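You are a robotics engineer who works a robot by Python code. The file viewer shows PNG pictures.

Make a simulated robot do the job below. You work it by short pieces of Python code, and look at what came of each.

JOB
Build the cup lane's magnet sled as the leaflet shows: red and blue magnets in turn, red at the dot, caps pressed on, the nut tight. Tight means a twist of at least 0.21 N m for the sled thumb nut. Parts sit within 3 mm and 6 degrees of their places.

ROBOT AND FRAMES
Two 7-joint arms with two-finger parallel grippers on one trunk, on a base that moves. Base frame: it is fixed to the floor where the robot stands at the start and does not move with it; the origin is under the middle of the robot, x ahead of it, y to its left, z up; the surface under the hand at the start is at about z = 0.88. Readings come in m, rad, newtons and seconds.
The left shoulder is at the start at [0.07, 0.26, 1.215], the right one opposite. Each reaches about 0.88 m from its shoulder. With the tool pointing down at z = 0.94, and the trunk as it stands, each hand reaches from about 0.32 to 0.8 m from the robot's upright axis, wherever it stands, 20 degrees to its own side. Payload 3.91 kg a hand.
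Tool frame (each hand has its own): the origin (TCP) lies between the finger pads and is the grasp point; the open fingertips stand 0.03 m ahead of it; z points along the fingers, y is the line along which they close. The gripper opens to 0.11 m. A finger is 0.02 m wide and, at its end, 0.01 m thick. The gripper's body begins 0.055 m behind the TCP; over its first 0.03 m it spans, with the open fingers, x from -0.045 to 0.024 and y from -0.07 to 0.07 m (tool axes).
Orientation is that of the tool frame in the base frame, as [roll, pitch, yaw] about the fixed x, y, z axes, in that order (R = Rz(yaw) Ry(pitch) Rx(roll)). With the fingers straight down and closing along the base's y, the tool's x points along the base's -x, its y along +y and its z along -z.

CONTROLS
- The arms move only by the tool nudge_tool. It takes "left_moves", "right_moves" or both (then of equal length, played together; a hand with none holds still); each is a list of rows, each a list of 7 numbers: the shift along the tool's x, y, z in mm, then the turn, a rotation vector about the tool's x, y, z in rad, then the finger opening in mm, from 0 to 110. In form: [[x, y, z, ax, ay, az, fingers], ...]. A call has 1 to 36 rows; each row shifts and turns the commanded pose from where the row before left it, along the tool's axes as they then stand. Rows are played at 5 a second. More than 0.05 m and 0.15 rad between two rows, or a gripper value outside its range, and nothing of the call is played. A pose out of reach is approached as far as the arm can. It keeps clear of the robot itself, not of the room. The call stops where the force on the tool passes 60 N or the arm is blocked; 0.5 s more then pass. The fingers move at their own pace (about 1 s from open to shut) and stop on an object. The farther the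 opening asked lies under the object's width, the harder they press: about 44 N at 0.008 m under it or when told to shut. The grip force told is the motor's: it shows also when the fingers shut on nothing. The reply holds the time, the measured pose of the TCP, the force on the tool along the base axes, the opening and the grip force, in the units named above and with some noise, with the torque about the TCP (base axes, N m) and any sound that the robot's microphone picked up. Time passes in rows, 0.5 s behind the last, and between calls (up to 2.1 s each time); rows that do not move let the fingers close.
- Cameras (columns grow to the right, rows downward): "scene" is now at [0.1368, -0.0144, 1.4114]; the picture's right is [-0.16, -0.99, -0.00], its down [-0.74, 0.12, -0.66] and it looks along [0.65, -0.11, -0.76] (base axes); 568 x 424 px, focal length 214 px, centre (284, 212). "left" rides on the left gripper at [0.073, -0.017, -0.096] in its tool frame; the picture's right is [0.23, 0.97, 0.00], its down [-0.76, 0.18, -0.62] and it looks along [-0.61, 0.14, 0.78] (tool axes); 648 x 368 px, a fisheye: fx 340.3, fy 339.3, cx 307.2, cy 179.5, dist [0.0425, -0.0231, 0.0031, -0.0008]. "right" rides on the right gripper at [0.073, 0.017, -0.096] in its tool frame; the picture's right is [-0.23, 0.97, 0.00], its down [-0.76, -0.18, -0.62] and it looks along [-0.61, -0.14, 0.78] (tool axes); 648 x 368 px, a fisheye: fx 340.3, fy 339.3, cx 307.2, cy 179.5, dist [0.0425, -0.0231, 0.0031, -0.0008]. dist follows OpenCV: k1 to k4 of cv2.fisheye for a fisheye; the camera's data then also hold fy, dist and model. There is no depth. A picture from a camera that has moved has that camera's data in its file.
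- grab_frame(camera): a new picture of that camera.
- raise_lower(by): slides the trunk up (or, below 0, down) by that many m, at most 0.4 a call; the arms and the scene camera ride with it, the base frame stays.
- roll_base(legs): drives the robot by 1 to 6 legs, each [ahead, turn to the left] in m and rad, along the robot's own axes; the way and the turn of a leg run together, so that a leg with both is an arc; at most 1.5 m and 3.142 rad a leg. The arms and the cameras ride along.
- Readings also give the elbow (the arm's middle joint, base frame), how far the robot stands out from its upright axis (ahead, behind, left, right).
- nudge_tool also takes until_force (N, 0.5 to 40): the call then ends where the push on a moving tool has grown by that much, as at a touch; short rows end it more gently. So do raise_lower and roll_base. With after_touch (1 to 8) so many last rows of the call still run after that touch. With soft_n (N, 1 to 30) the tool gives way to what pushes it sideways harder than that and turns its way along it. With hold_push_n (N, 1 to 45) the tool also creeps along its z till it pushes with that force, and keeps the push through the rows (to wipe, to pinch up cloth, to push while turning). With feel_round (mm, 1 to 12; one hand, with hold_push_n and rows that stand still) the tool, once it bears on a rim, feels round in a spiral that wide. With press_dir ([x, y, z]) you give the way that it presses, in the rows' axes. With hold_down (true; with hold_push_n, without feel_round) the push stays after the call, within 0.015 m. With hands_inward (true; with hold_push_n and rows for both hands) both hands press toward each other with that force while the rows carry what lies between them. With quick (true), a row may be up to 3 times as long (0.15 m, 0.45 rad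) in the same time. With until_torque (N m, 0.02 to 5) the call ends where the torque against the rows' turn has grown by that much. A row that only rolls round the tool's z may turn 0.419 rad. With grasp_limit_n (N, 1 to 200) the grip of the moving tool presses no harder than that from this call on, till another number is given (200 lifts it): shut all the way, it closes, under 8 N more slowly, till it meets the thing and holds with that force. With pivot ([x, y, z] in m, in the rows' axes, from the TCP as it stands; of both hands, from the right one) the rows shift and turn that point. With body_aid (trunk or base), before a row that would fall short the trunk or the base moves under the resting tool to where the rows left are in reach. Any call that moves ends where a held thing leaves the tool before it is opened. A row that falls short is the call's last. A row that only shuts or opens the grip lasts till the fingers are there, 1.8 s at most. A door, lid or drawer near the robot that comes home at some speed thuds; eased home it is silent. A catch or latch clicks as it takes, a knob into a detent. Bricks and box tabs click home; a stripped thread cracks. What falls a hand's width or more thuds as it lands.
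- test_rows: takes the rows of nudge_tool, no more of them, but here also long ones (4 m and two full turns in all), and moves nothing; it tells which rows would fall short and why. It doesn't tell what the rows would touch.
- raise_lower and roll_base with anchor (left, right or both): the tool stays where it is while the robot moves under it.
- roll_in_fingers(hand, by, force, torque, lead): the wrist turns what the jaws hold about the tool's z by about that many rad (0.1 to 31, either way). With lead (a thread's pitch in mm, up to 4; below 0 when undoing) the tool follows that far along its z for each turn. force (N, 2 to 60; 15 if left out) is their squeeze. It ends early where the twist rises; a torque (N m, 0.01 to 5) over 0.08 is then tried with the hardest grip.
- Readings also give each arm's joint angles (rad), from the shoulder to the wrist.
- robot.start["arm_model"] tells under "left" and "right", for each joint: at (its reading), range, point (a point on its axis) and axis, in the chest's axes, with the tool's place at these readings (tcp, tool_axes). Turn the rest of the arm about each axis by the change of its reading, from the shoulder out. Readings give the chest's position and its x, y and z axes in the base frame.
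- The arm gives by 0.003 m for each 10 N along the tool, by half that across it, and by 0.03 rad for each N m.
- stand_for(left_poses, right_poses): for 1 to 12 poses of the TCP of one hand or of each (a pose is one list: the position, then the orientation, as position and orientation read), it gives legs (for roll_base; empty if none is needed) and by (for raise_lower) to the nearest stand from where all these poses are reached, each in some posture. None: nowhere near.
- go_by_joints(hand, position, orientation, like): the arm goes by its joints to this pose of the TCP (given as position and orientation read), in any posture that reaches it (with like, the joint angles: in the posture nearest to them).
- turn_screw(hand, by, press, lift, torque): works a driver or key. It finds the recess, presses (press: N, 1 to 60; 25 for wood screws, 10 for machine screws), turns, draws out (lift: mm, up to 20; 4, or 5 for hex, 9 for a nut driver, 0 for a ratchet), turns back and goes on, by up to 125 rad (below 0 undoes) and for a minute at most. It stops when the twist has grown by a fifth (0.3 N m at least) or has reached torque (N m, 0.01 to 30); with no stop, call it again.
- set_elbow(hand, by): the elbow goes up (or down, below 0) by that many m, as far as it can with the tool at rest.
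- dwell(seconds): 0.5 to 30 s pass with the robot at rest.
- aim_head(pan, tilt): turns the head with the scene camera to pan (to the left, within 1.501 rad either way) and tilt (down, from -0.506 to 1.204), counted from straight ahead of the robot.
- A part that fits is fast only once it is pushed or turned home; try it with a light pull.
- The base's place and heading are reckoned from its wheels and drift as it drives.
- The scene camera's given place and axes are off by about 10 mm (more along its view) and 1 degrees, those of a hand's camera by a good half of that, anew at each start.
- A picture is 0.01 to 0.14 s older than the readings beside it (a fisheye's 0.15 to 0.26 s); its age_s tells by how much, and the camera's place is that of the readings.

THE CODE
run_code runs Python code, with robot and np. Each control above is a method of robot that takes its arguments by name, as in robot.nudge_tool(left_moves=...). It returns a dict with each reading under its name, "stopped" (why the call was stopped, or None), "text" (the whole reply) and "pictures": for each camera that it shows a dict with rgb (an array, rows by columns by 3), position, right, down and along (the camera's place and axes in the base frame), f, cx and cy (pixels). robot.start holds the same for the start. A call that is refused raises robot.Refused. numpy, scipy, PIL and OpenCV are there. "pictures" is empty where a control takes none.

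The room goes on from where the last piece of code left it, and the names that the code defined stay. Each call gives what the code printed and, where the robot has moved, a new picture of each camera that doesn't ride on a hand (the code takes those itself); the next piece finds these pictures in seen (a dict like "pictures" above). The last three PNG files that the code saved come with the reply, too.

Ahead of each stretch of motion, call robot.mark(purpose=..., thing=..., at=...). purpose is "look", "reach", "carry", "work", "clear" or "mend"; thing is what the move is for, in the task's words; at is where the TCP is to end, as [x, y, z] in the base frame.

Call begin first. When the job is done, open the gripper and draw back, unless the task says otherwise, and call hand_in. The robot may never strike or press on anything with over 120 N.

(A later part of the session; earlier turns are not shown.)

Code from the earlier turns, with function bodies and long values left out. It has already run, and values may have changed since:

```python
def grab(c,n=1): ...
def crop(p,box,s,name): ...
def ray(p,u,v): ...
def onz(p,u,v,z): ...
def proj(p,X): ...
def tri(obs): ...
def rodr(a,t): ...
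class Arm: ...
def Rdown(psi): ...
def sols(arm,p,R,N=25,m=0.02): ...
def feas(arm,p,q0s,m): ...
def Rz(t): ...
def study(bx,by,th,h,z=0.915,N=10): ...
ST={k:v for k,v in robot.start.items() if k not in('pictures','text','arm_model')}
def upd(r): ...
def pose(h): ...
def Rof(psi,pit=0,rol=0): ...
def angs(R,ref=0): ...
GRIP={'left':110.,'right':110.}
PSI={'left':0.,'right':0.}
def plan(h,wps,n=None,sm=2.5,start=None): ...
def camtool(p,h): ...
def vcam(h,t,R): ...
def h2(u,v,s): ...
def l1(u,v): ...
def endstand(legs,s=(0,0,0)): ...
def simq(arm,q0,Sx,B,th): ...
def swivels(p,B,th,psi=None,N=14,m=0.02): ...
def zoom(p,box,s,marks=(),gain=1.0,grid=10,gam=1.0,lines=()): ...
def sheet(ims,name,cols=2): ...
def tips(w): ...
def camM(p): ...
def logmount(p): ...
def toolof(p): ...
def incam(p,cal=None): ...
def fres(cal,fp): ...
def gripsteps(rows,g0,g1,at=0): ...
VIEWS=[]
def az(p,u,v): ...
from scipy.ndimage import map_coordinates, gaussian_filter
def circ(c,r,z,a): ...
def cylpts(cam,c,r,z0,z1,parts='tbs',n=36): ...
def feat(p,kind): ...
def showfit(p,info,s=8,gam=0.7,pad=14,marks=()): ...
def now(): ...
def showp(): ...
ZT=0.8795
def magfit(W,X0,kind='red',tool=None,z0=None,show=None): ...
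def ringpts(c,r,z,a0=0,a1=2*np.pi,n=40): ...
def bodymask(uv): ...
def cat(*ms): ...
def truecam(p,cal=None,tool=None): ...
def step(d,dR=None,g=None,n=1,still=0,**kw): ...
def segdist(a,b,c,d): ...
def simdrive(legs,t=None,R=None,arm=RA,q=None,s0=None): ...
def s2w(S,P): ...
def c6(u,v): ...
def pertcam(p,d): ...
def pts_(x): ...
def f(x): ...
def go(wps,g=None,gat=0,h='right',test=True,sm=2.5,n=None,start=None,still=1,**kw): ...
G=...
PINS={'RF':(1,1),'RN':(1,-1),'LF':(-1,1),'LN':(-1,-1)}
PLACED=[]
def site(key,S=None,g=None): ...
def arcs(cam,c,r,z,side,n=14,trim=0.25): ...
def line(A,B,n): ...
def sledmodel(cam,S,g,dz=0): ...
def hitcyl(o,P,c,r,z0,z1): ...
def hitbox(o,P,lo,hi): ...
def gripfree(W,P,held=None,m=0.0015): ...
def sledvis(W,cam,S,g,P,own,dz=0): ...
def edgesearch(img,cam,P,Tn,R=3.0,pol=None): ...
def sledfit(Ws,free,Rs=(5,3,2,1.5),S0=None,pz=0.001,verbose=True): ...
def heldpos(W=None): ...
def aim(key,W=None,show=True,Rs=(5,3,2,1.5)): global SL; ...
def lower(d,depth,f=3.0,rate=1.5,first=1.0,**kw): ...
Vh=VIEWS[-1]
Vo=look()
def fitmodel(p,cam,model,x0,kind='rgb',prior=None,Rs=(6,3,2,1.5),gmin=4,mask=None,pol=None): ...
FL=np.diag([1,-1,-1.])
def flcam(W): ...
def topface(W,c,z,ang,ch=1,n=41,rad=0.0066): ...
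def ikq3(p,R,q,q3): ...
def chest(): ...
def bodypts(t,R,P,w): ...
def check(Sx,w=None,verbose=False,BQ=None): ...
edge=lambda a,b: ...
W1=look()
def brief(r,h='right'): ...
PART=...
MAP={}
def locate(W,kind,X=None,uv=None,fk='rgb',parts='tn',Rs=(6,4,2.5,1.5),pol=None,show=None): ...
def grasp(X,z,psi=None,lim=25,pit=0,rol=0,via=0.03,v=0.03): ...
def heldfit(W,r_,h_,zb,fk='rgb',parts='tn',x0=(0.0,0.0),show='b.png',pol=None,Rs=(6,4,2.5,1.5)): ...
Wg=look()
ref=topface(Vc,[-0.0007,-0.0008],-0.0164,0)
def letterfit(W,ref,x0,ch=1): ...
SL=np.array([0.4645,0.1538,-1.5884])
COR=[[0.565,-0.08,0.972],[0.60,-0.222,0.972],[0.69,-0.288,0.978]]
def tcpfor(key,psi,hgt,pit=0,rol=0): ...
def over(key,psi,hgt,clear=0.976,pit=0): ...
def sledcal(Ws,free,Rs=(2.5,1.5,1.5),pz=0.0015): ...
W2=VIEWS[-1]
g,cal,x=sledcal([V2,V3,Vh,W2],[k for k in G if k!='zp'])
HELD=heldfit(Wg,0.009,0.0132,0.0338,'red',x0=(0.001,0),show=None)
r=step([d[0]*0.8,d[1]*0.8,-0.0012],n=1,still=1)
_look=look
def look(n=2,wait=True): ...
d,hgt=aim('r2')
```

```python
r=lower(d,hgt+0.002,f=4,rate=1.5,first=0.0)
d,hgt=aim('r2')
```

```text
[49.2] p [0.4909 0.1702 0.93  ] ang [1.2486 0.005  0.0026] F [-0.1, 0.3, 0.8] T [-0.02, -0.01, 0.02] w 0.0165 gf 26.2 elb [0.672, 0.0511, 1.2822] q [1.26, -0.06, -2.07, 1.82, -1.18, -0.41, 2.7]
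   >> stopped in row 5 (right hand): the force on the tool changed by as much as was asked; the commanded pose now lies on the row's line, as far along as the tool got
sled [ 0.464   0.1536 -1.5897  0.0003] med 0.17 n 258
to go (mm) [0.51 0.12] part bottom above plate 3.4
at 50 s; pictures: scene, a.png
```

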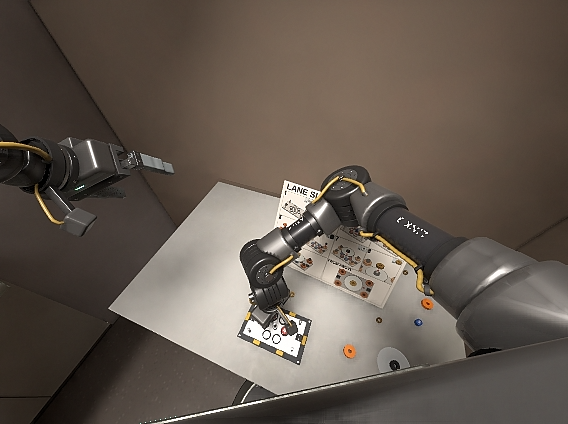

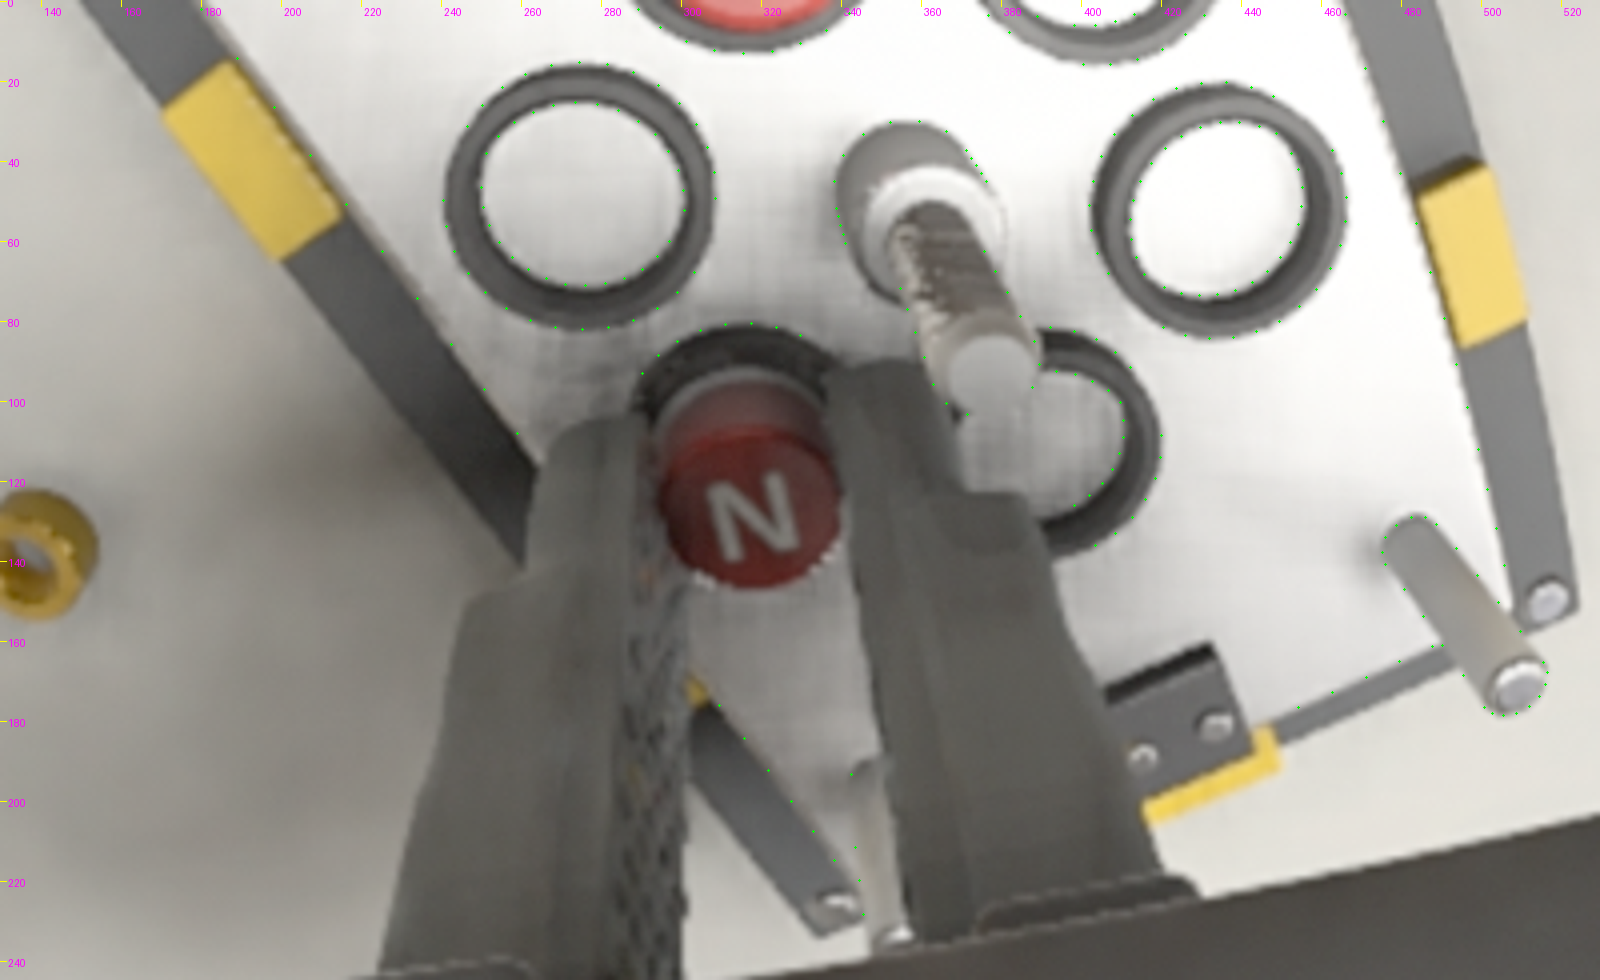

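```python
Vh2=VIEWS[-1]
robot.mark(purpose='clear',thing='red magnet',at=list(map(float,ST['right_position'])))
r=step([0,0,0],g=24); HELD=None; PLACED.append(('r2',0.009,0,0.0135))
Vo2=look(); sheet([zoom(W,(270,65,365,175),8,gam=0.6) for W in [Vh2,Vo2]],'a.png')
for W in [Vh2,Vo2,Vh,Vo]:
    a=letterfit(W,ref,[0.001,0.0002,-0.022]); _,o=sledfit([W],[],pz=0.01,verbose=False); S=o[0]['S']; t,R=W['rp']
    fl=FL@R.T@(np.r_[site('r2' if W is Vh2 or W is Vo2 else 'r0',S),G['zp']+S[3]]-t); print('   top - floor',((a-fl)*1000).round(2),'floor',(fl*1000).round(2))
```

```text
[50.3] p [0.4907 0.1697 0.93  ] ang [1.2486 0.003  0.0006] F [-0.6, -0.2, -0.2] T [0.01, -0.01, -0.01] w 0.0235 gf 0.0 elb [0.6736, 0.0509, 1.286] q [1.26, -0.06, -2.07, 1.82, -1.18, -0.42, 2.7]
[  0.36   0.72 -20.99] [ -0.1   -0.22 -21.53] 0.224 0.213
   top - floor [-0.82 -0.39 15.92] floor [  0.95   0.64 -37.18]
[  0.22   0.89 -23.23] [ -0.07  -0.08 -23.48] 0.261 0.176
   top - floor [-0.51 -0.21 13.75] floor [  0.59   0.62 -37.1 ]
[ -0.07   0.76 -21.54] [  0.85   0.19 -21.39] 0.225 0.259
   top - floor [-1.17  0.73 15.6 ] floor [  1.56  -0.26 -37.06]
[ -0.39   0.88 -23.4 ] [  0.62   0.29 -23.08] 0.164 0.281
   top - floor [-1.26 -0.07 13.84] floor [  1.38   0.65 -37.08]
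at 51 s; pictures: scene, a.png
```

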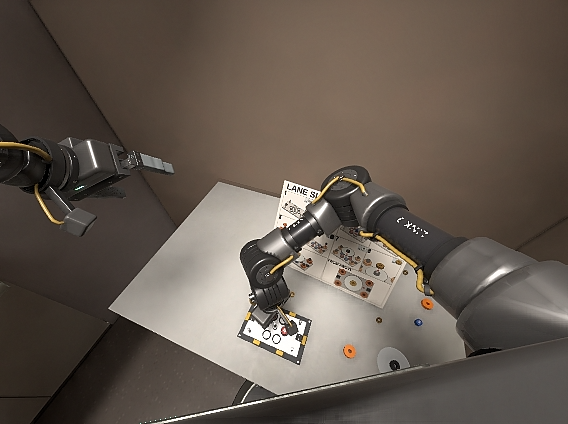

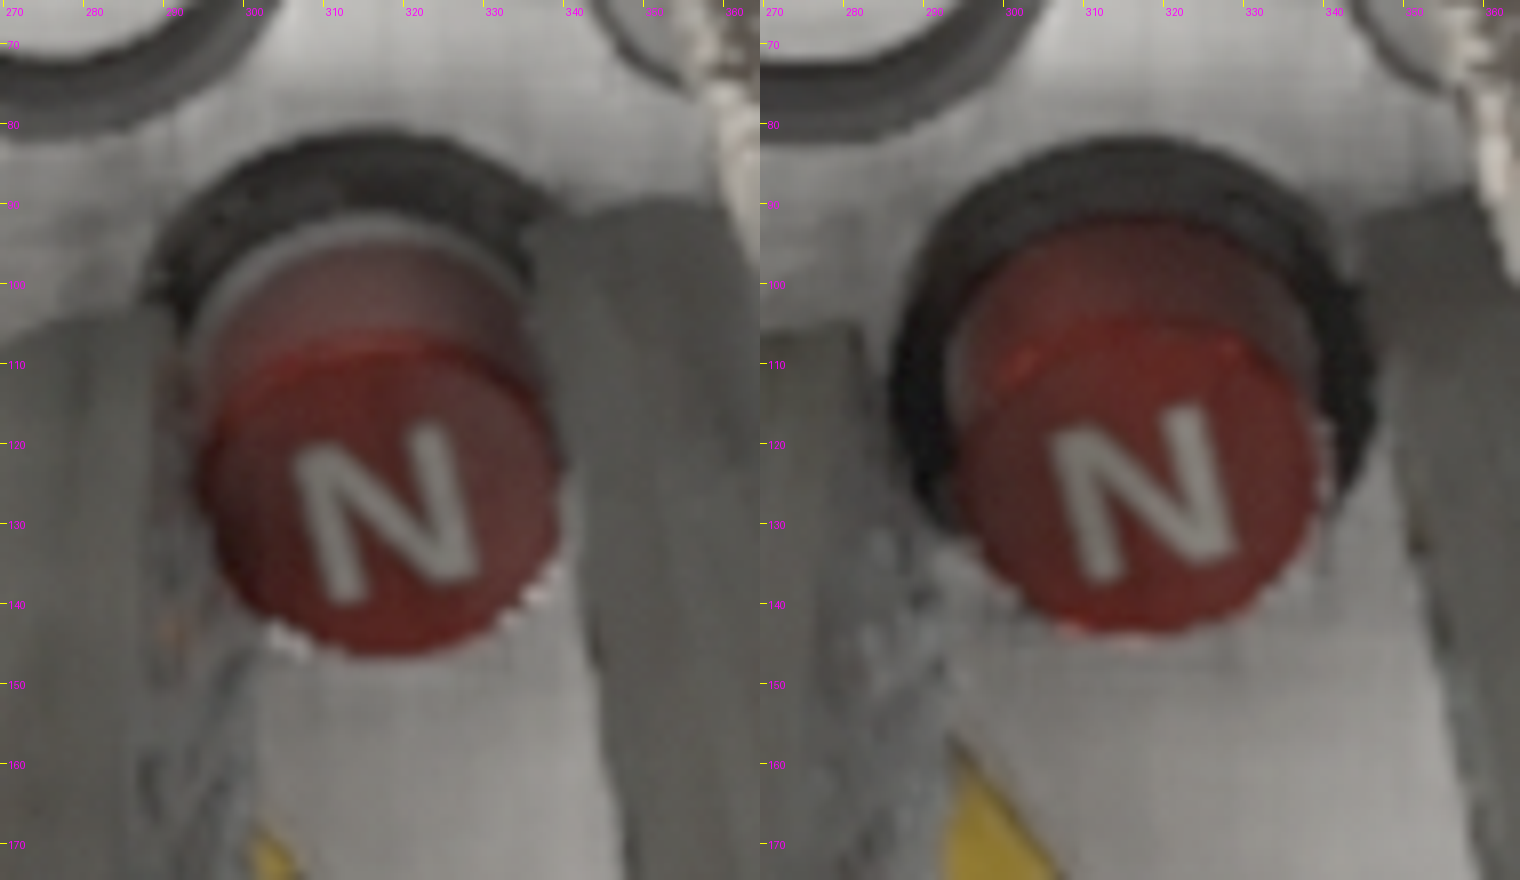

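```python
def sledcloud(skip=()):
    a=np.linspace(0,2*np.pi,24,endpoint=False);C=[];N=[];zp=G['zp']
    items=[(k,0.004,0,0.029) for k in PINS]+[('C',0.007,0,0.0135),('C',0.004,0,0.0435)]+list(PLACED)
    for k,r_,z0,z1 in items:
        if k in skip: continue
        for z in np.linspace(z0,z1,max(2,int((z1-z0)/0.002))): C.append(circ(site(k),r_,zp+z,a)); N+=[k]*24
    return np.vstack(C),N
def checksled(Sx,w,skip=(),held=None):
    C,N=sledcloud(skip); best=(9,); p0,R0_=pose('right'); S=np.vstack([np.r_[p0,angs(R0_,PSI['right']),0],Sx]); w=np.broadcast_to(w,len(Sx)); w=np.r_[w[0],w]
    for i in np.arange(0,len(S)-0.99,0.25):
        k=min(int(i),len(S)-2); s=S[k]+(S[k+1]-S[k])*(i-k)
        if np.linalg.norm(s[:2]-SL[:2])>0.15: continue
        Pt=(C-s[:3])@Rof(*s[3:6]); y=abs(Pt[:,1]); hw=w[k]/2000; D=[]
        for th,z0,z1 in[(0.0108,0,0.031),(0.0145,-0.06,0.003)]:
            D.append(np.sqrt(np.maximum(abs(Pt[:,0])-0.01,0)**2+np.maximum(np.maximum(hw-y,y-hw-th),0)**2+np.maximum(np.maximum(z0-Pt[:,2],Pt[:,2]-z1),0)**2))
        if held: D.append(np.hypot(np.maximum(np.hypot(*(Pt[:,:2]-held['xy']).T)-held['r'],0),np.maximum(np.maximum(held['zb']-held['h']-Pt[:,2],Pt[:,2]-held['zb']),0)))
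        D=np.min(D,0); j=D.argmin()
        if D[j]<best[0]: best=(round(float(D[j]),4),N[j],float(i))
    print('sled clearance',best); return best
def run(wps,g=None,gat=0,skip=(),minsled=0.0015,minroom=0.012,dry=False,sm=2.5,**kw):
    rows,Sx=plan('right',wps,sm=sm); g_=GRIP['right'] if g is None else g; w0=ST['right_grip_width']*1000
    ws=np.array([w0 if (i<gat or g is None) else g_ for i in range(len(Sx))])
    a=check(Sx,max(ws)); b=checksled(Sx,ws,skip,HELD)
    if dry: print(robot.test_rows(right_moves=rows)['text']); return Sx
    if min(v[0] for v in a.values())<minroom or b[0]<minsled: raise RuntimeError('too close')
    return go(wps,g=g,gat=gat,still=0,sm=sm,**kw)
def up(dz=0.05,d=(0,0)):
    t,R=pose('right'); ps,pit,rol=angs(R,PSI['right']); return [dict(p=t+[d[0],d[1],dz],v=0.025,pit=pit if abs(pit)>0.03 else 0)]
MAP['red2']=np.array([0.8636,-0.3285])
robot.mark(purpose='reach',thing='red magnet',at=[0.8636,-0.3285,0.916])
wps=up()+[dict(p=COR[0],psi=1.35),dict(p=COR[1],psi=1.45),dict(p=COR[2]),dict(p=[0.82,-0.32,0.985]),dict(p=[*MAP['red2'],0.975],v=0.025)]
r=run(wps,g=34,gat=4)
W3=look(); crop(W3,(0,0,648,368),2.5,'a.png'); X=locate(W3,'mag',MAP['red2'],show='b.png',Rs=(10,6,3,2))
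```

```text
clearance {'leaf': (0.03, 'grip', 12), 'wy': (0.037, 'elbow', 16), 'wx': (0.048, 'grip', 22)} q7 0.79 2.86 ik 0.0 rows 23
sled clearance (0.0021, 'r2', 0.0)
[55.8] p [ 0.866  -0.3296  0.9718] ang [ 1.4486 -0.005   0.0046] F [0.4, -0.1, 0.4] T [0.01, 0.02, 0.02] w 0.0335 gf 0.1 elb [0.6875, -0.4017, 1.3723] q [1.39, 1.24, -2.04, 1.32, -0.93, 0.1, 0.76]
mag at [ 0.8631 -0.3278  0.0065] rms 1.28 33
at 56 s; pictures: scene, a.png, b.png
```

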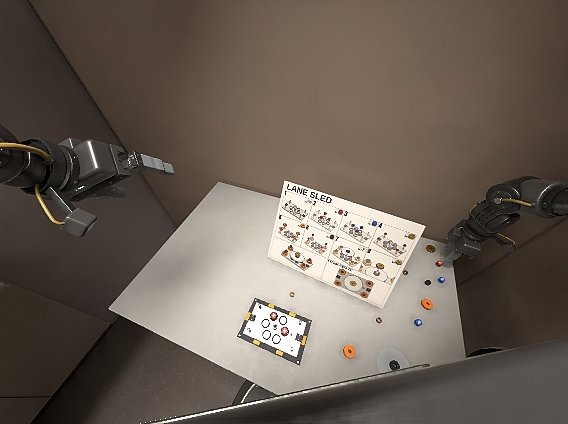

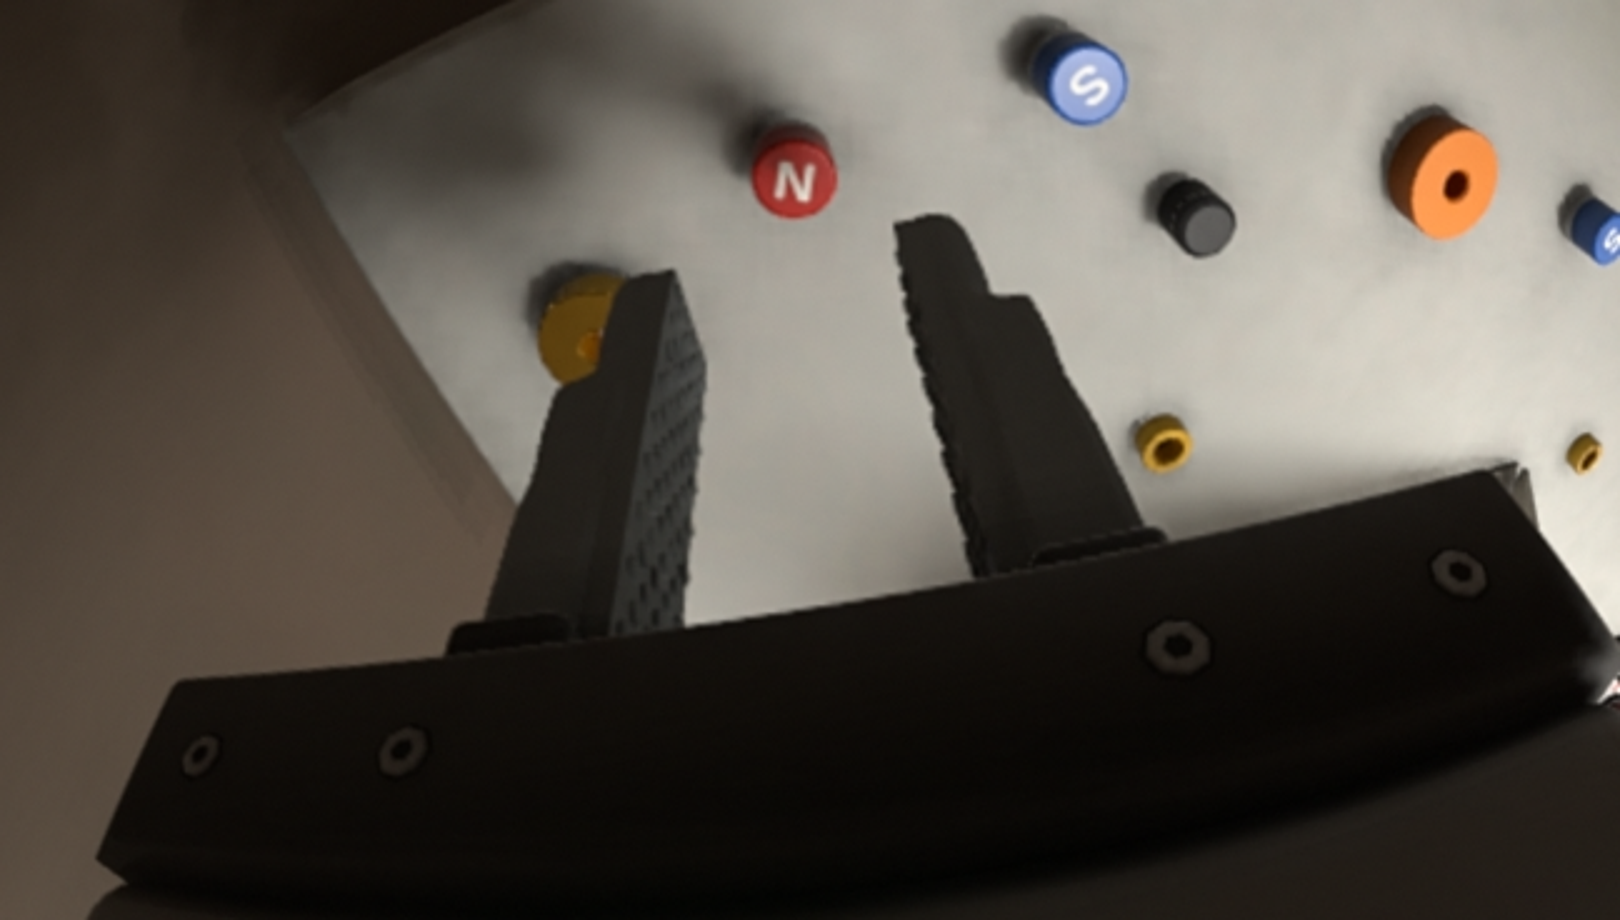

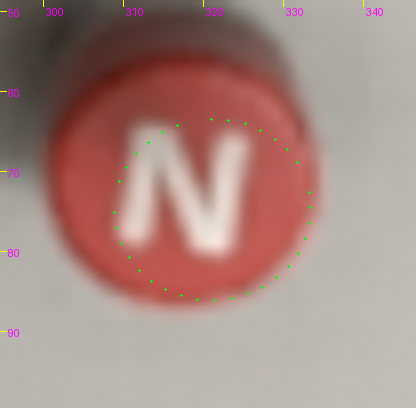

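```python
from scipy import ndimage as ndi
def seg(W,col):
    a=W['rgb'].astype(float); m=a.mean(2)+10; R_,G_,B_=a[...,0],a[...,1],a[...,2]
    if col=='red': return ((R_-G_)/m>0.35)&((G_-B_)/m<0.22)
    if col=='blue': return (B_-R_)/m>0.25
    if col=='yel': return ((R_-B_)/m>0.42)&((G_-B_)/m>0.25)
    if col=='dark': return a.mean(2)<0.5*ndi.percentile_filter(a.mean(2)[::4,::4],75,size=21).repeat(4,0).repeat(4,1)[:a.shape[0],:a.shape[1]]
def blobinit(W,kind,X,col):
    r_,h_=PART[kind]; cam=truecam(W); m=ndi.binary_fill_holes(ndi.binary_closing(seg(W,col),iterations=2)); L,n=ndi.label(m); uv=proj(cam,[X[0],X[1],ZT+h_/2])[0]
    cs=np.array(ndi.center_of_mass(m,L,range(1,n+1)))[:,::-1]; ar=np.array(ndi.sum(m,L,range(1,n+1))); dd=np.linalg.norm(cs-uv,axis=1)+1e3*(ar<120); k=dd.argmin()
    return onz(cam,*cs[k],ZT+h_*0.55)[:2]
def find(W,kind,X,col,show='b.png',parts='tn',fk='rgb'):
    X=blobinit(W,kind,X,col); print('blob',X); return locate(W,kind,X,Rs=(3,2.5,2,1.5),show=show,parts=parts,fk=fk)
X=find(W3,'mag',MAP['red2'],'red'); MAP['red2']=X
MAP['blue1']=find(W3,'mag',[0.806,-0.33],'blue',show=None)
# band on the wall: profile across, on rays to the plane z=ZT
for W,ys in [(W1,np.linspace(-0.36,-0.24,25)),(W3,np.linspace(-0.35,-0.26,25))]:
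    cam=truecam(W); xs=np.arange(0.965,1.02,0.001); pr=[]
    for x_ in xs:
        uv=proj(cam,np.stack([np.full_like(ys,x_)+(ys+0.3)*0.02,ys,np.full_like(ys,ZT)],1)); pr.append(map_coordinates(W['rgb'].mean(2),[uv[:,1],uv[:,0]],order=1).mean())
    print(cam['position'],np.round(pr).astype(int).tolist())
```

```text
blob [ 0.8648 -0.3297]
mag at [ 0.8644 -0.3299  0.0086] rms 0.55 34
blob [ 0.7991 -0.331 ]
mag at [ 0.7995 -0.3311  0.0084] rms 0.52 34
[ 0.8434 -0.3525  1.1022] [93, 92, 92, 91, 91, 90, 90, 89, 89, 88, 83, 69, 55, 51, 51, 52, 52, 52, 52, 52, 51, 51, 51, 52, 52, 51, 51, 52, 53, 55, 56, 57, 57, 58, 58, 58, 58, 58, 58, 58, 58, 58, 58, 58, 58, 58, 58, 58, 58, 58, 57, 57, 57, 57, 57, 57]
[ 0.8481 -0.3921  1.0628] [120, 121, 122, 122, 122, 123, 123, 124, 124, 119, 99, 76, 69, 70, 71, 71, 71, 71, 70, 70, 69, 69, 69, 70, 70, 69, 70, 71, 73, 73, 74, 75, 76, 77, 77, 77, 77, 77, 77, 77, 77, 77, 77, 77, 77, 77, 77, 77, 77, 77, 77, 77, 77, 77, 77, 77]
at 56 s; pictures: b.png
```

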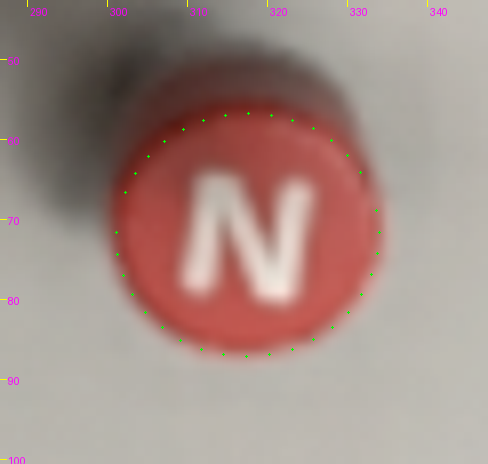

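```python
WALLX=0.99
robot.mark(purpose='reach',thing='red magnet',at=[float(X[0]),float(X[1]),0.916])
r=grasp(X,0.916,psi=1.45,via=0.025)
Wg=look(wait=False); HELD=heldfit(Wg,0.009,0.0132,ST['right_position'][2]-ZT,'red',x0=(0.001,0),Rs=(4,3,2,1.5)); print(HELD); print(letterfit(Wg,ref,[0.001,0.0002,-0.022])*1000)
```

```text
clearance {'leaf': (0.11, 'wrist', 4), 'wy': (0.102, 'elbow', 0), 'wx': (0.044, 'grip', 0)} q7 0.79 0.8 ik 0.0 rows 5
[59.0] p [ 0.8623 -0.329   0.9169] ang [ 1.4546  0.003  -0.0036] F [0.2, -0.1, 0.5] T [-0.03, 0.01, -0.01] w 0.0168 gf 21.9 elb [0.6949, -0.3788, 1.3397] q [1.23, 1.16, -2.04, 1.21, -0.78, 0.12, 0.76]
held x,y(flip),r [0.34 0.32 8.76] rms 0.45 34
{'xy': array([ 0.0003, -0.0003]), 'r': 0.009, 'h': 0.0132, 'zb': 0.0374000000000001}
[ -0.19   0.84 -23.51] [ -0.52  -0.06 -23.22] 0.375 0.496
[ -0.3574   0.3861 -23.3657]
at 59 s; pictures: scene, b.png
```

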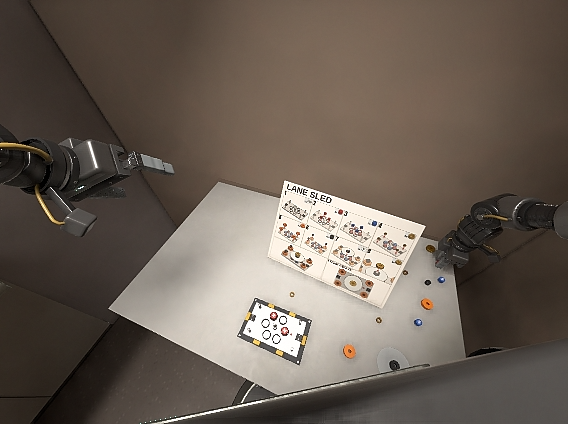

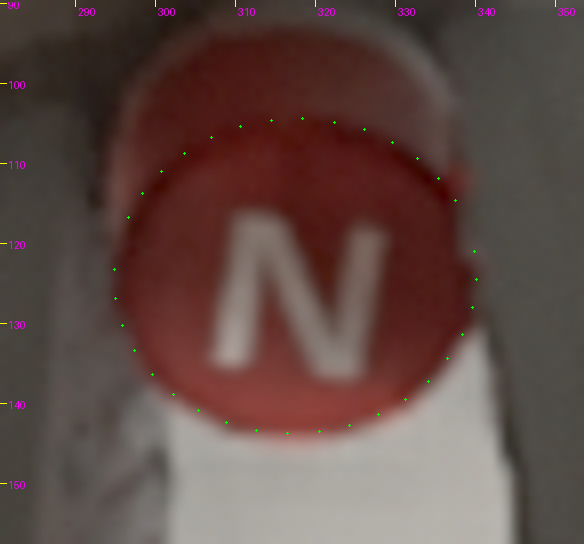

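```python
HELD['xy']=np.array([-0.0001,-0.0003]); HELD['zb']=0.0373
wps=up(0.04,(-0.003,0))+[dict(p=COR[2]),dict(p=COR[1]),dict(p=COR[0],psi=1.6)]+over('r4',2.05,0.011,clear=0.981)
robot.mark(purpose='carry',thing='red magnet',at=list(map(float,tcpfor('r4',2.05,0))))
r=run(wps); d,hgt=aim('r4')
```

```text
clearance {'leaf': (0.031, 'grip', 10), 'wy': (0.038, 'elbow', 7), 'wx': (0.048, 'grip', 0)} q7 0.8 2.39 ik 0.0 rows 25
sled clearance (0.0057, 'C', 21.75)
[64.4] p [0.4396 0.171  0.9428] ang [ 2.0446 -0.006   0.0036] F [0.8, -0.7, -0.7] T [0.02, -0.01, -0.02] w 0.0168 gf 22.1 elb [0.6463, 0.0856, 1.2862] q [1.26, -0.18, -2.09, 1.89, -1.21, -0.43, 2.11]
sled [ 0.4646  0.1533 -1.5887  0.0013] med 0.21 n 247
to go (mm) [-1.55 -1.83] part bottom above plate 11.8
at 65 s; pictures: scene, a.png
```

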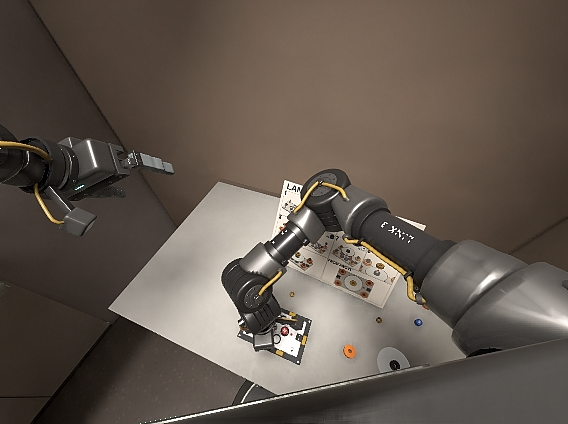

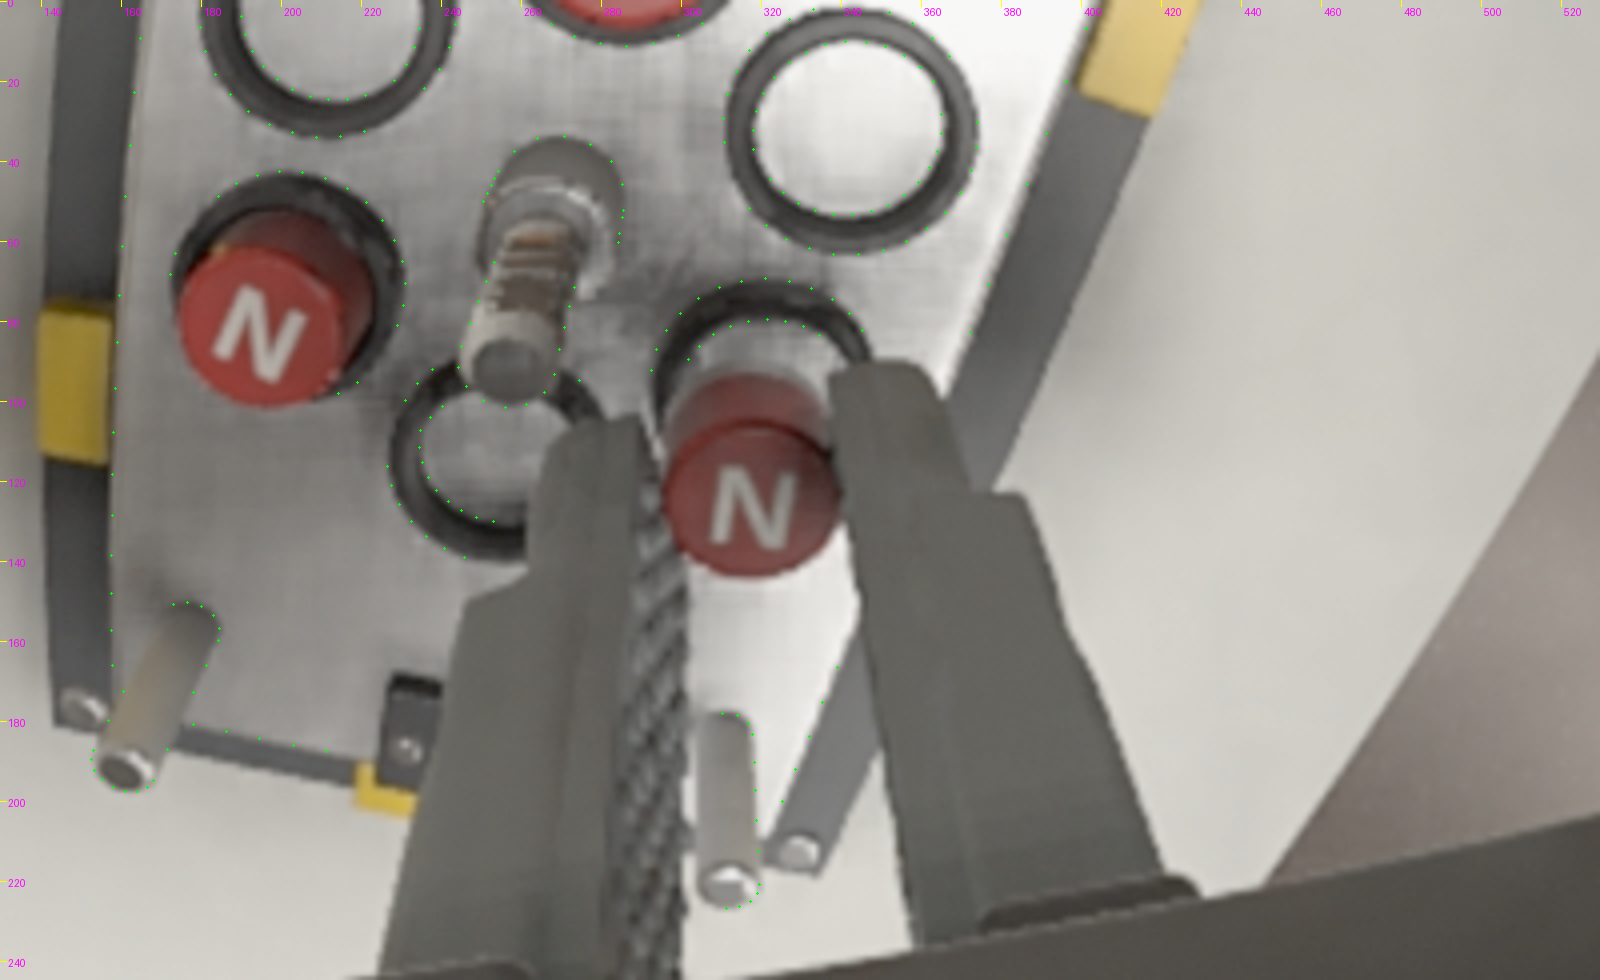

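```python
def lower(d,depth,f=3.0,rate=1.5,first=1.0,nfirst=1,**kw):
    t,R=pose('right'); g=float(GRIP['right']); rows=[[*map(float,R.T@np.array([d[0]*1000,d[1]*1000,-first])/nfirst),0,0,0,g] for i in range(nfirst)]
    n=int(np.ceil((depth*1000-first)/rate)); rows+=[[*map(float,R.T@np.array([0,0,-rate])),0,0,0,g] for i in range(n)]
    r=upd(robot.nudge_tool(right_moves=rows,until_force=f,**kw)); brief(r); return r
r=lower(d,hgt+0.003,f=4,rate=1.6,first=3.0)
d,hgt=aim('r4')
```

```text
[66.6] p [0.4375 0.1682 0.9344] ang [ 2.0446 -0.008   0.0036] F [-0.2, 1.7, -1.8] T [0.05, 0.02, 0.0] w 0.0168 gf 21.8 elb [0.6466, 0.0823, 1.2817] q [1.24, -0.18, -2.1, 1.88, -1.2, -0.45, 2.09]
   >> stopped in row 6 (right hand): the force on the tool changed by as much as was asked; the commanded pose now lies on the row's line, as far along as the tool got
sled [ 0.4642  0.1526 -1.587   0.0006] med 0.2 n 231
to go (mm) [ 0.1  -0.12] part bottom above plate 4.1
at 67 s; pictures: scene, a.png
```

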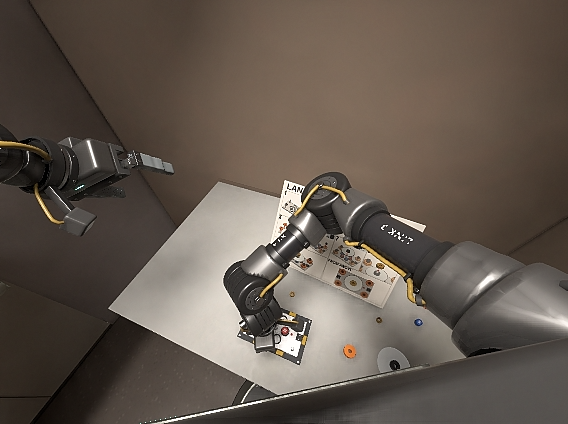

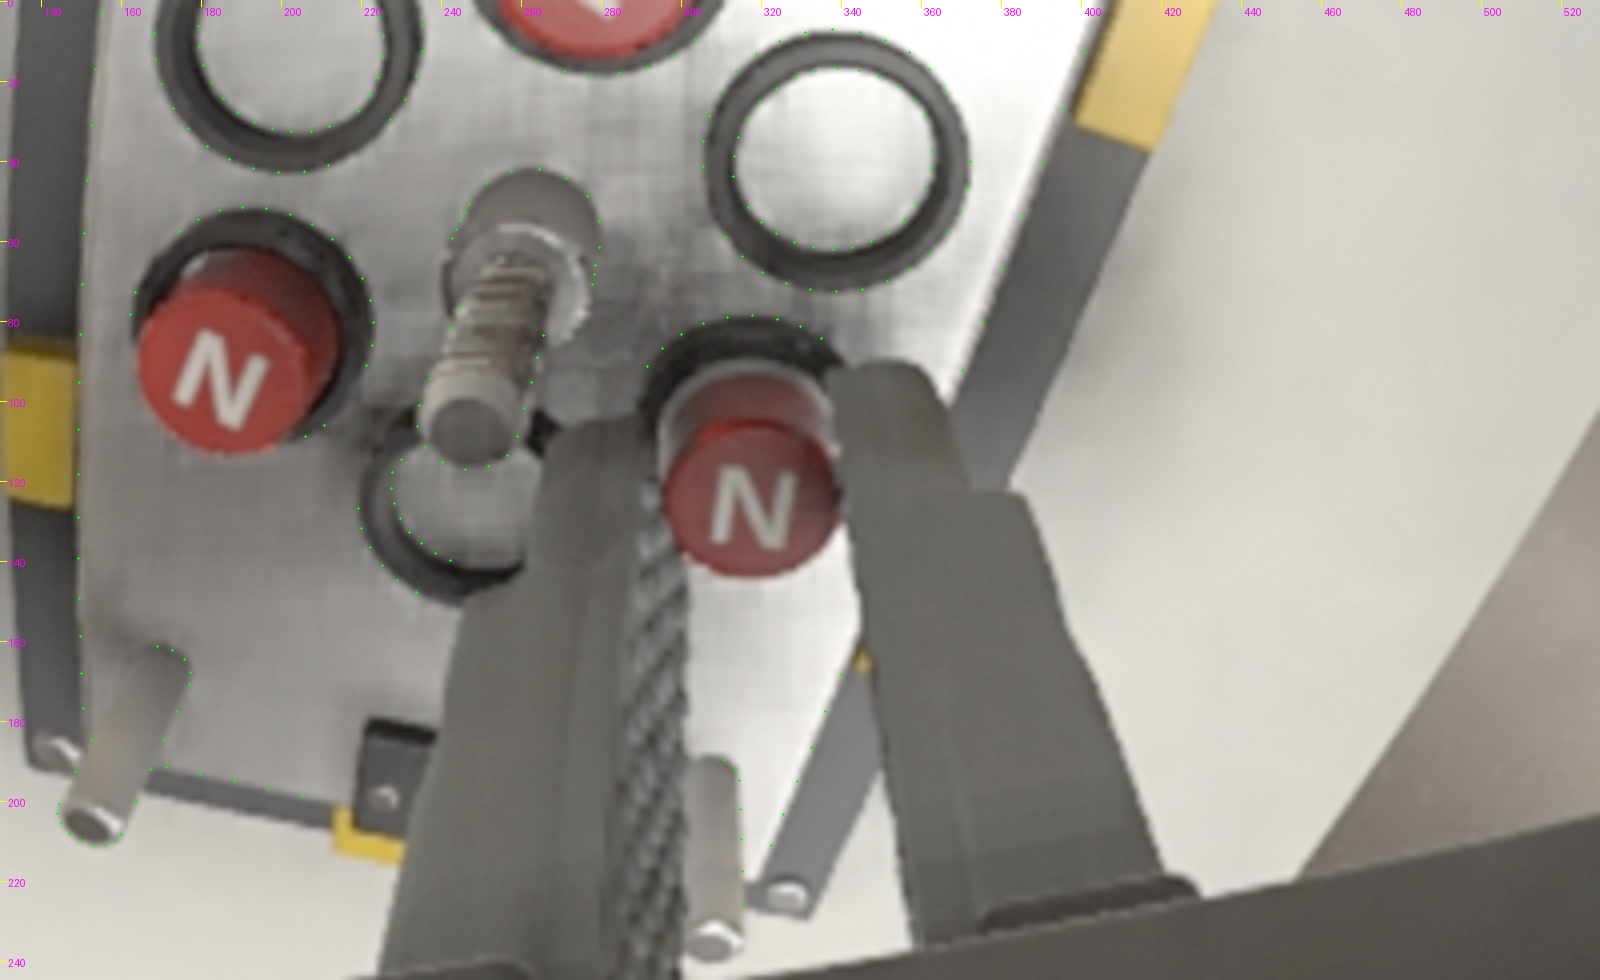

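```python
print(ST['right_force'],ST['right_ft_torque']); Vh3=VIEWS[-1]
a=letterfit(Vh3,ref,[0.001,0.0002,-0.022]); S=Vh3['S']; t,R=Vh3['rp']; fl=FL@R.T@(np.r_[site('r4',S),G['zp']+S[3]]-t); print('top - floor',((a-fl)*1000).round(2),'floor',(fl*1000).round(2))
heldfit(Vh3,0.009,0.0132,0.0373,'red',x0=(0.0,0),Rs=(3,2,1.5),show=None)
sheet([zoom(W,(275,70,360,160),9,gam=0.6) for W in [Vh2,Vh3]],'a.png')
r=robot.dwell(seconds=1.0); print(r['text'])
```

```text
[-0.8, 1.3, -1.2] [0.03, 0.02, -0.03]
[ -0.52   0.87 -24.5 ] [ -1.04   0.01 -24.5 ] 0.169 0.299
top - floor [-0.87  0.1  16.89] floor [  0.08   0.34 -41.39]
held x,y(flip),r [0.47 0.27 8.71] rms 0.54 34
clock: 68.1
left_position: [0.5149, 0.4304, 1.3507]
left_orientation: [-2.666, 0.6, -2.381]
left_force: [-0.1, 0.2, 0.7]
left_mean force: [0.22, -0.05, -0.22]
left_ft_torque: [0.0, -0.01, -0.03]
left_grip_width: 0.1099
left_finger_force: 0.1
left_joint angles: [2.176, 0.826, -1.703, 2.487, -1.166, -0.202, -2.899]
left_elbow: [0.2148, 0.6243, 1.5724]
right_position: [0.4376, 0.1682, 0.9345]
right_orientation: [3.138, 0.008, -1.097]
right_force: [-1.0, 1.3, -0.4]
right_mean force: [-0.77, 1.44, -0.43]
right_ft_torque: [0.06, 0.0, 0.01]
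right_grip_width: 0.0168
right_finger_force: 21.7
right_joint angles: [1.244, -0.178, -2.103, 1.876, -1.204, -0.449, 2.093]
right_elbow: [0.6466, 0.0823, 1.2817]
trunk travel left (down, up): [-0.924, 0.016]
robot x, y, heading: [0.2013, 0.0276, 0.514]
stands out: [0.497, 0.284, 0.587, 0.326]
chest position: [0.2018, 0.028, 1.4138]
chest axes: [[0.873, 0.4877, -0.0002], [-0.4877, 0.873, -0.0004], [0.0, 0.0004, 1.0]]
head pan, tilt: [-0.164, 0.855]
at 68 s; pictures: scene, a.png
```

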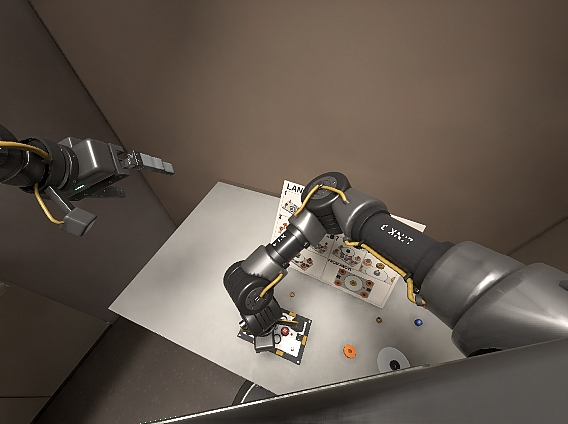

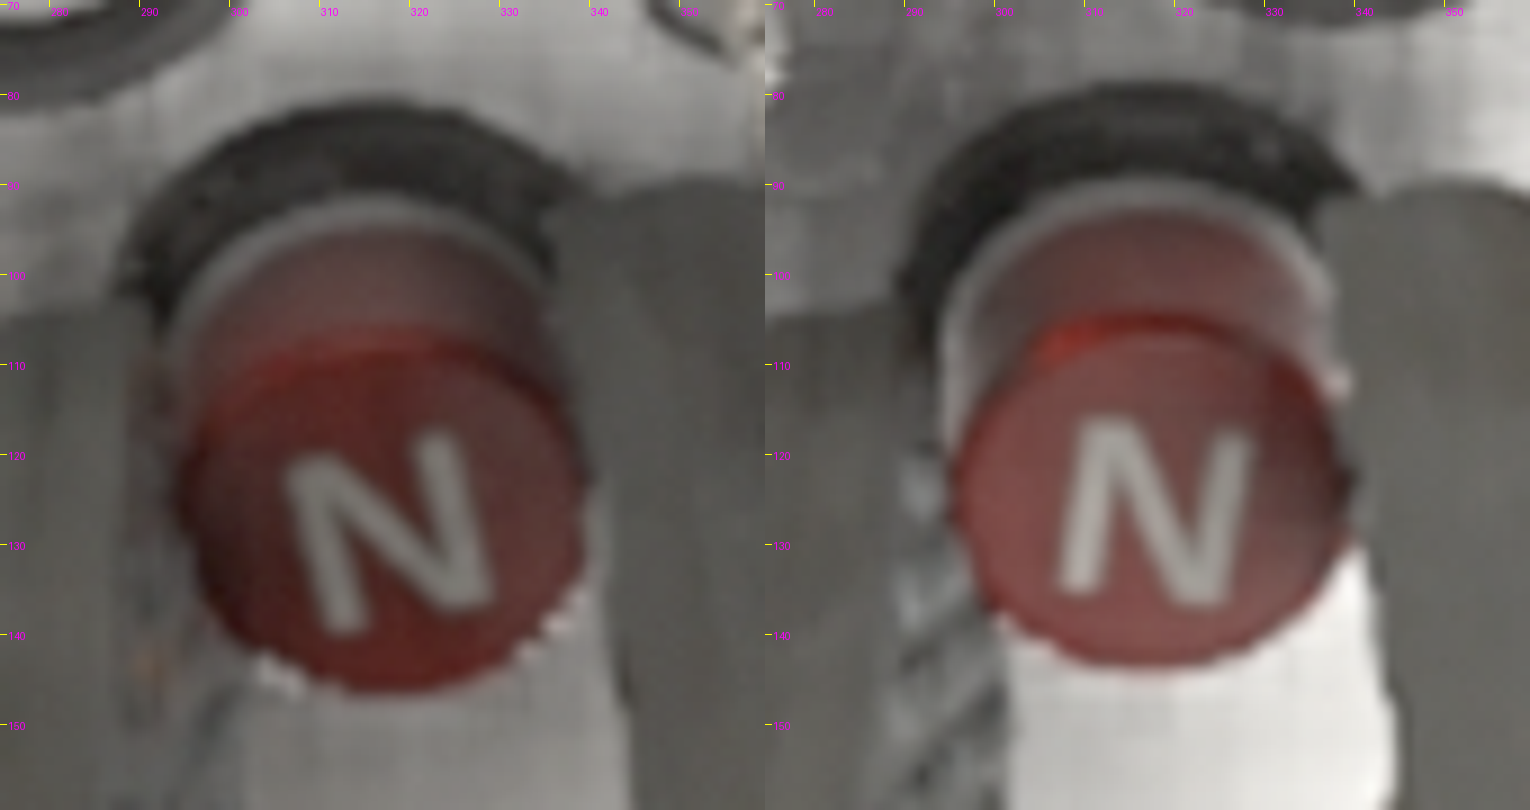

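```python
r=lower([-0.00037,0.0007],0.007,f=4,rate=1.5,first=0.0)
d,hgt=aim('r4',show=False); print(ST.get('right_mean force'))
```

```text
[69.8] p [0.4388 0.1688 0.9309] ang [ 2.0436 -0.005   0.0036] F [0.4, 0.3, 0.1] T [-0.01, -0.01, 0.0] w 0.0168 gf 21.7 elb [0.6444, 0.082, 1.2774] q [1.24, -0.18, -2.11, 1.86, -1.2, -0.45, 2.08]
   >> stopped in row 6 (right hand): the force on the tool changed by as much as was asked; the commanded pose now lies on the row's line, as far along as the tool got
sled [ 0.465   0.1523 -1.5883  0.0007] med 0.24 n 235
to go (mm) [-0.32 -0.92] part bottom above plate 0.4
[-0.03, -0.49, 0.86]
at 70 s; pictures: scene
```

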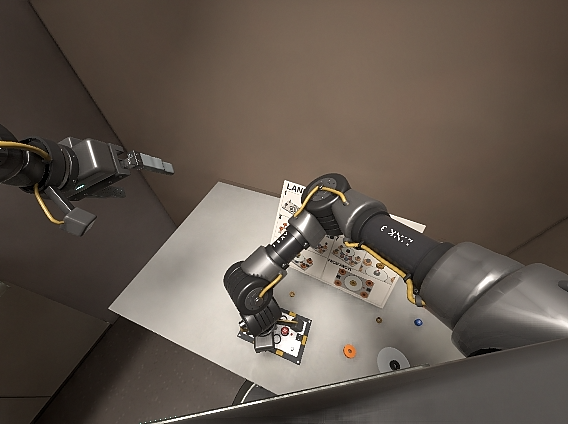

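```python
robot.mark(purpose='clear',thing='red magnet',at=list(map(float,ST['right_position'])))
r=step([0,0,0],g=24); HELD=None; PLACED.append(('r4',0.009,0,0.0145))
def tcpat(X,psi,pit,ztip):
    """TCP so that the middle of the fingertips is ztip above the table, with the part's axis through the pads 4 mm up"""
    R=Rof(psi,pit); p=np.r_[X,ZT+ztip]-R[:,2]*0.03; return p+np.array([np.cos(psi),np.sin(psi),0])*np.tan(-pit)*0.004
pb=tcpat(MAP['blue3'],0,-0.2,0.007); print(pb)
wps=up()+[dict(p=COR[0],psi=1.5),dict(p=COR[1],psi=1.4),dict(p=COR[2],psi=1.1),dict(p=[0.84,-0.28,0.98],psi=0.3,pit=-0.1),dict(p=[0.91,-0.22,0.98],psi=0,pit=-0.2),dict(p=pb+[-0.008,0,0.055],pit=-0.2,v=0.025)]
Sx=run(wps,g=34,gat=4,dry=True); check(Sx[-10:],34,True)
```

```text
[71.2] p [0.4376 0.1689 0.9309] ang [ 2.0526 -0.005   0.0026] F [0.8, 1.4, 0.0] T [0.01, -0.01, 0.0] w 0.0233 gf 0.1 elb [0.6444, 0.082, 1.2774] q [1.24, -0.18, -2.11, 1.86, -1.2, -0.45, 2.08]
[ 0.9389 -0.1602  0.9159]
clearance {'leaf': (0.031, 'grip', 13), 'wy': (0.036, 'elbow', 16), 'wx': (0.024, 'grip', 28)} q7 1.46 2.55 ik 0.0 rows 29
sled clearance (0.0021, 'r4', 0.0)
every row is in reach
0 [ 0.77  -0.284  0.979  0.674] [ 1.48  1.39 -2.15  1.83 -0.87 -0.18  1.78] 0.0 [ 0.649 -0.441  1.389]
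1 [ 0.795 -0.282  0.979  0.541] [ 1.49  1.36 -2.15  1.75 -0.86 -0.15  1.89] 0.0 [ 0.658 -0.432  1.389]
2 [ 0.82  -0.28   0.98   0.408] [ 1.5   1.32 -2.15  1.68 -0.84 -0.12  2.  ] 0.0 [ 0.669 -0.422  1.388]
3 [ 0.847 -0.27   0.98   0.277] [ 1.5   1.26 -2.15  1.61 -0.83 -0.1   2.13] 0.0 [ 0.682 -0.406  1.387]
4 [ 0.875 -0.25   0.98   0.148] [ 1.5   1.19 -2.15  1.54 -0.81 -0.11  2.28] 0.0 [ 0.699 -0.383  1.385]
5 [ 0.9   -0.225  0.979  0.051] [ 1.49  1.1  -2.15  1.47 -0.8  -0.11  2.41] 0.0 [ 0.716 -0.356  1.382]
6 [ 0.916 -0.201  0.977  0.005] [ 1.49  1.03 -2.15  1.42 -0.8  -0.11  2.49] 0.0 [ 0.729 -0.331  1.379]
7 [ 0.924 -0.179  0.974 -0.   ] [ 1.48  0.97 -2.15  1.38 -0.8  -0.1   2.53] 0.0 [ 0.738 -0.31   1.376]
8 [ 0.929 -0.165  0.972 -0.   ] [ 1.47  0.93 -2.15  1.35 -0.8  -0.09  2.54] 0.0 [ 0.743 -0.297  1.373]
9 [ 0.931 -0.16   0.971  0.   ] [ 1.47  0.92 -2.15  1.34 -0.8  -0.08  2.55] 0.0 [ 0.745 -0.292  1.372]
clearance {'leaf': (0.035, 'grip', 0), 'wy': (0.055, 'elbow', 0), 'wx': (0.024, 'grip', 9)} q7 1.78 2.55 ik 0.0 rows 10
at 71 s; pictures: scene
```

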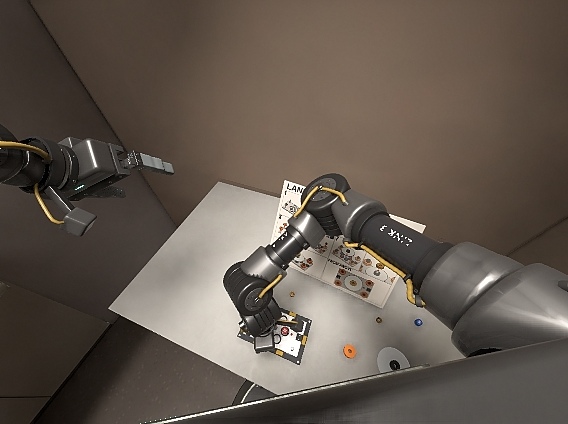

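```python
robot.mark(purpose='reach',thing='blue magnet',at=list(map(float,pb)))
r=run(wps,g=34,gat=4)
W4=look(); crop(W4,(0,0,648,368),2.5,'a.png'); X=find(W4,'mag',MAP['blue3'],'blue')
```

```text
clearance {'leaf': (0.031, 'grip', 13), 'wy': (0.036, 'elbow', 16), 'wx': (0.024, 'grip', 28)} q7 1.46 2.55 ik 0.0 rows 29
sled clearance (0.0021, 'r4', 0.0)
[77.4] p [ 0.9303 -0.1617  0.9725] ang [ 0.0016 -0.203  -0.0036] F [-0.2, 0.7, 0.5] T [0.05, -0.02, 0.04] w 0.0337 gf 0.0 elb [0.7356, -0.3094, 1.3485] q [1.32, 0.96, -1.85, 1.32, -0.94, -0.18, 2.44]
blob [ 0.9442 -0.1619]
mag at [ 0.9436 -0.1618  0.009 ] rms 0.46 34
at 78 s; pictures: scene, a.png, b.png
```

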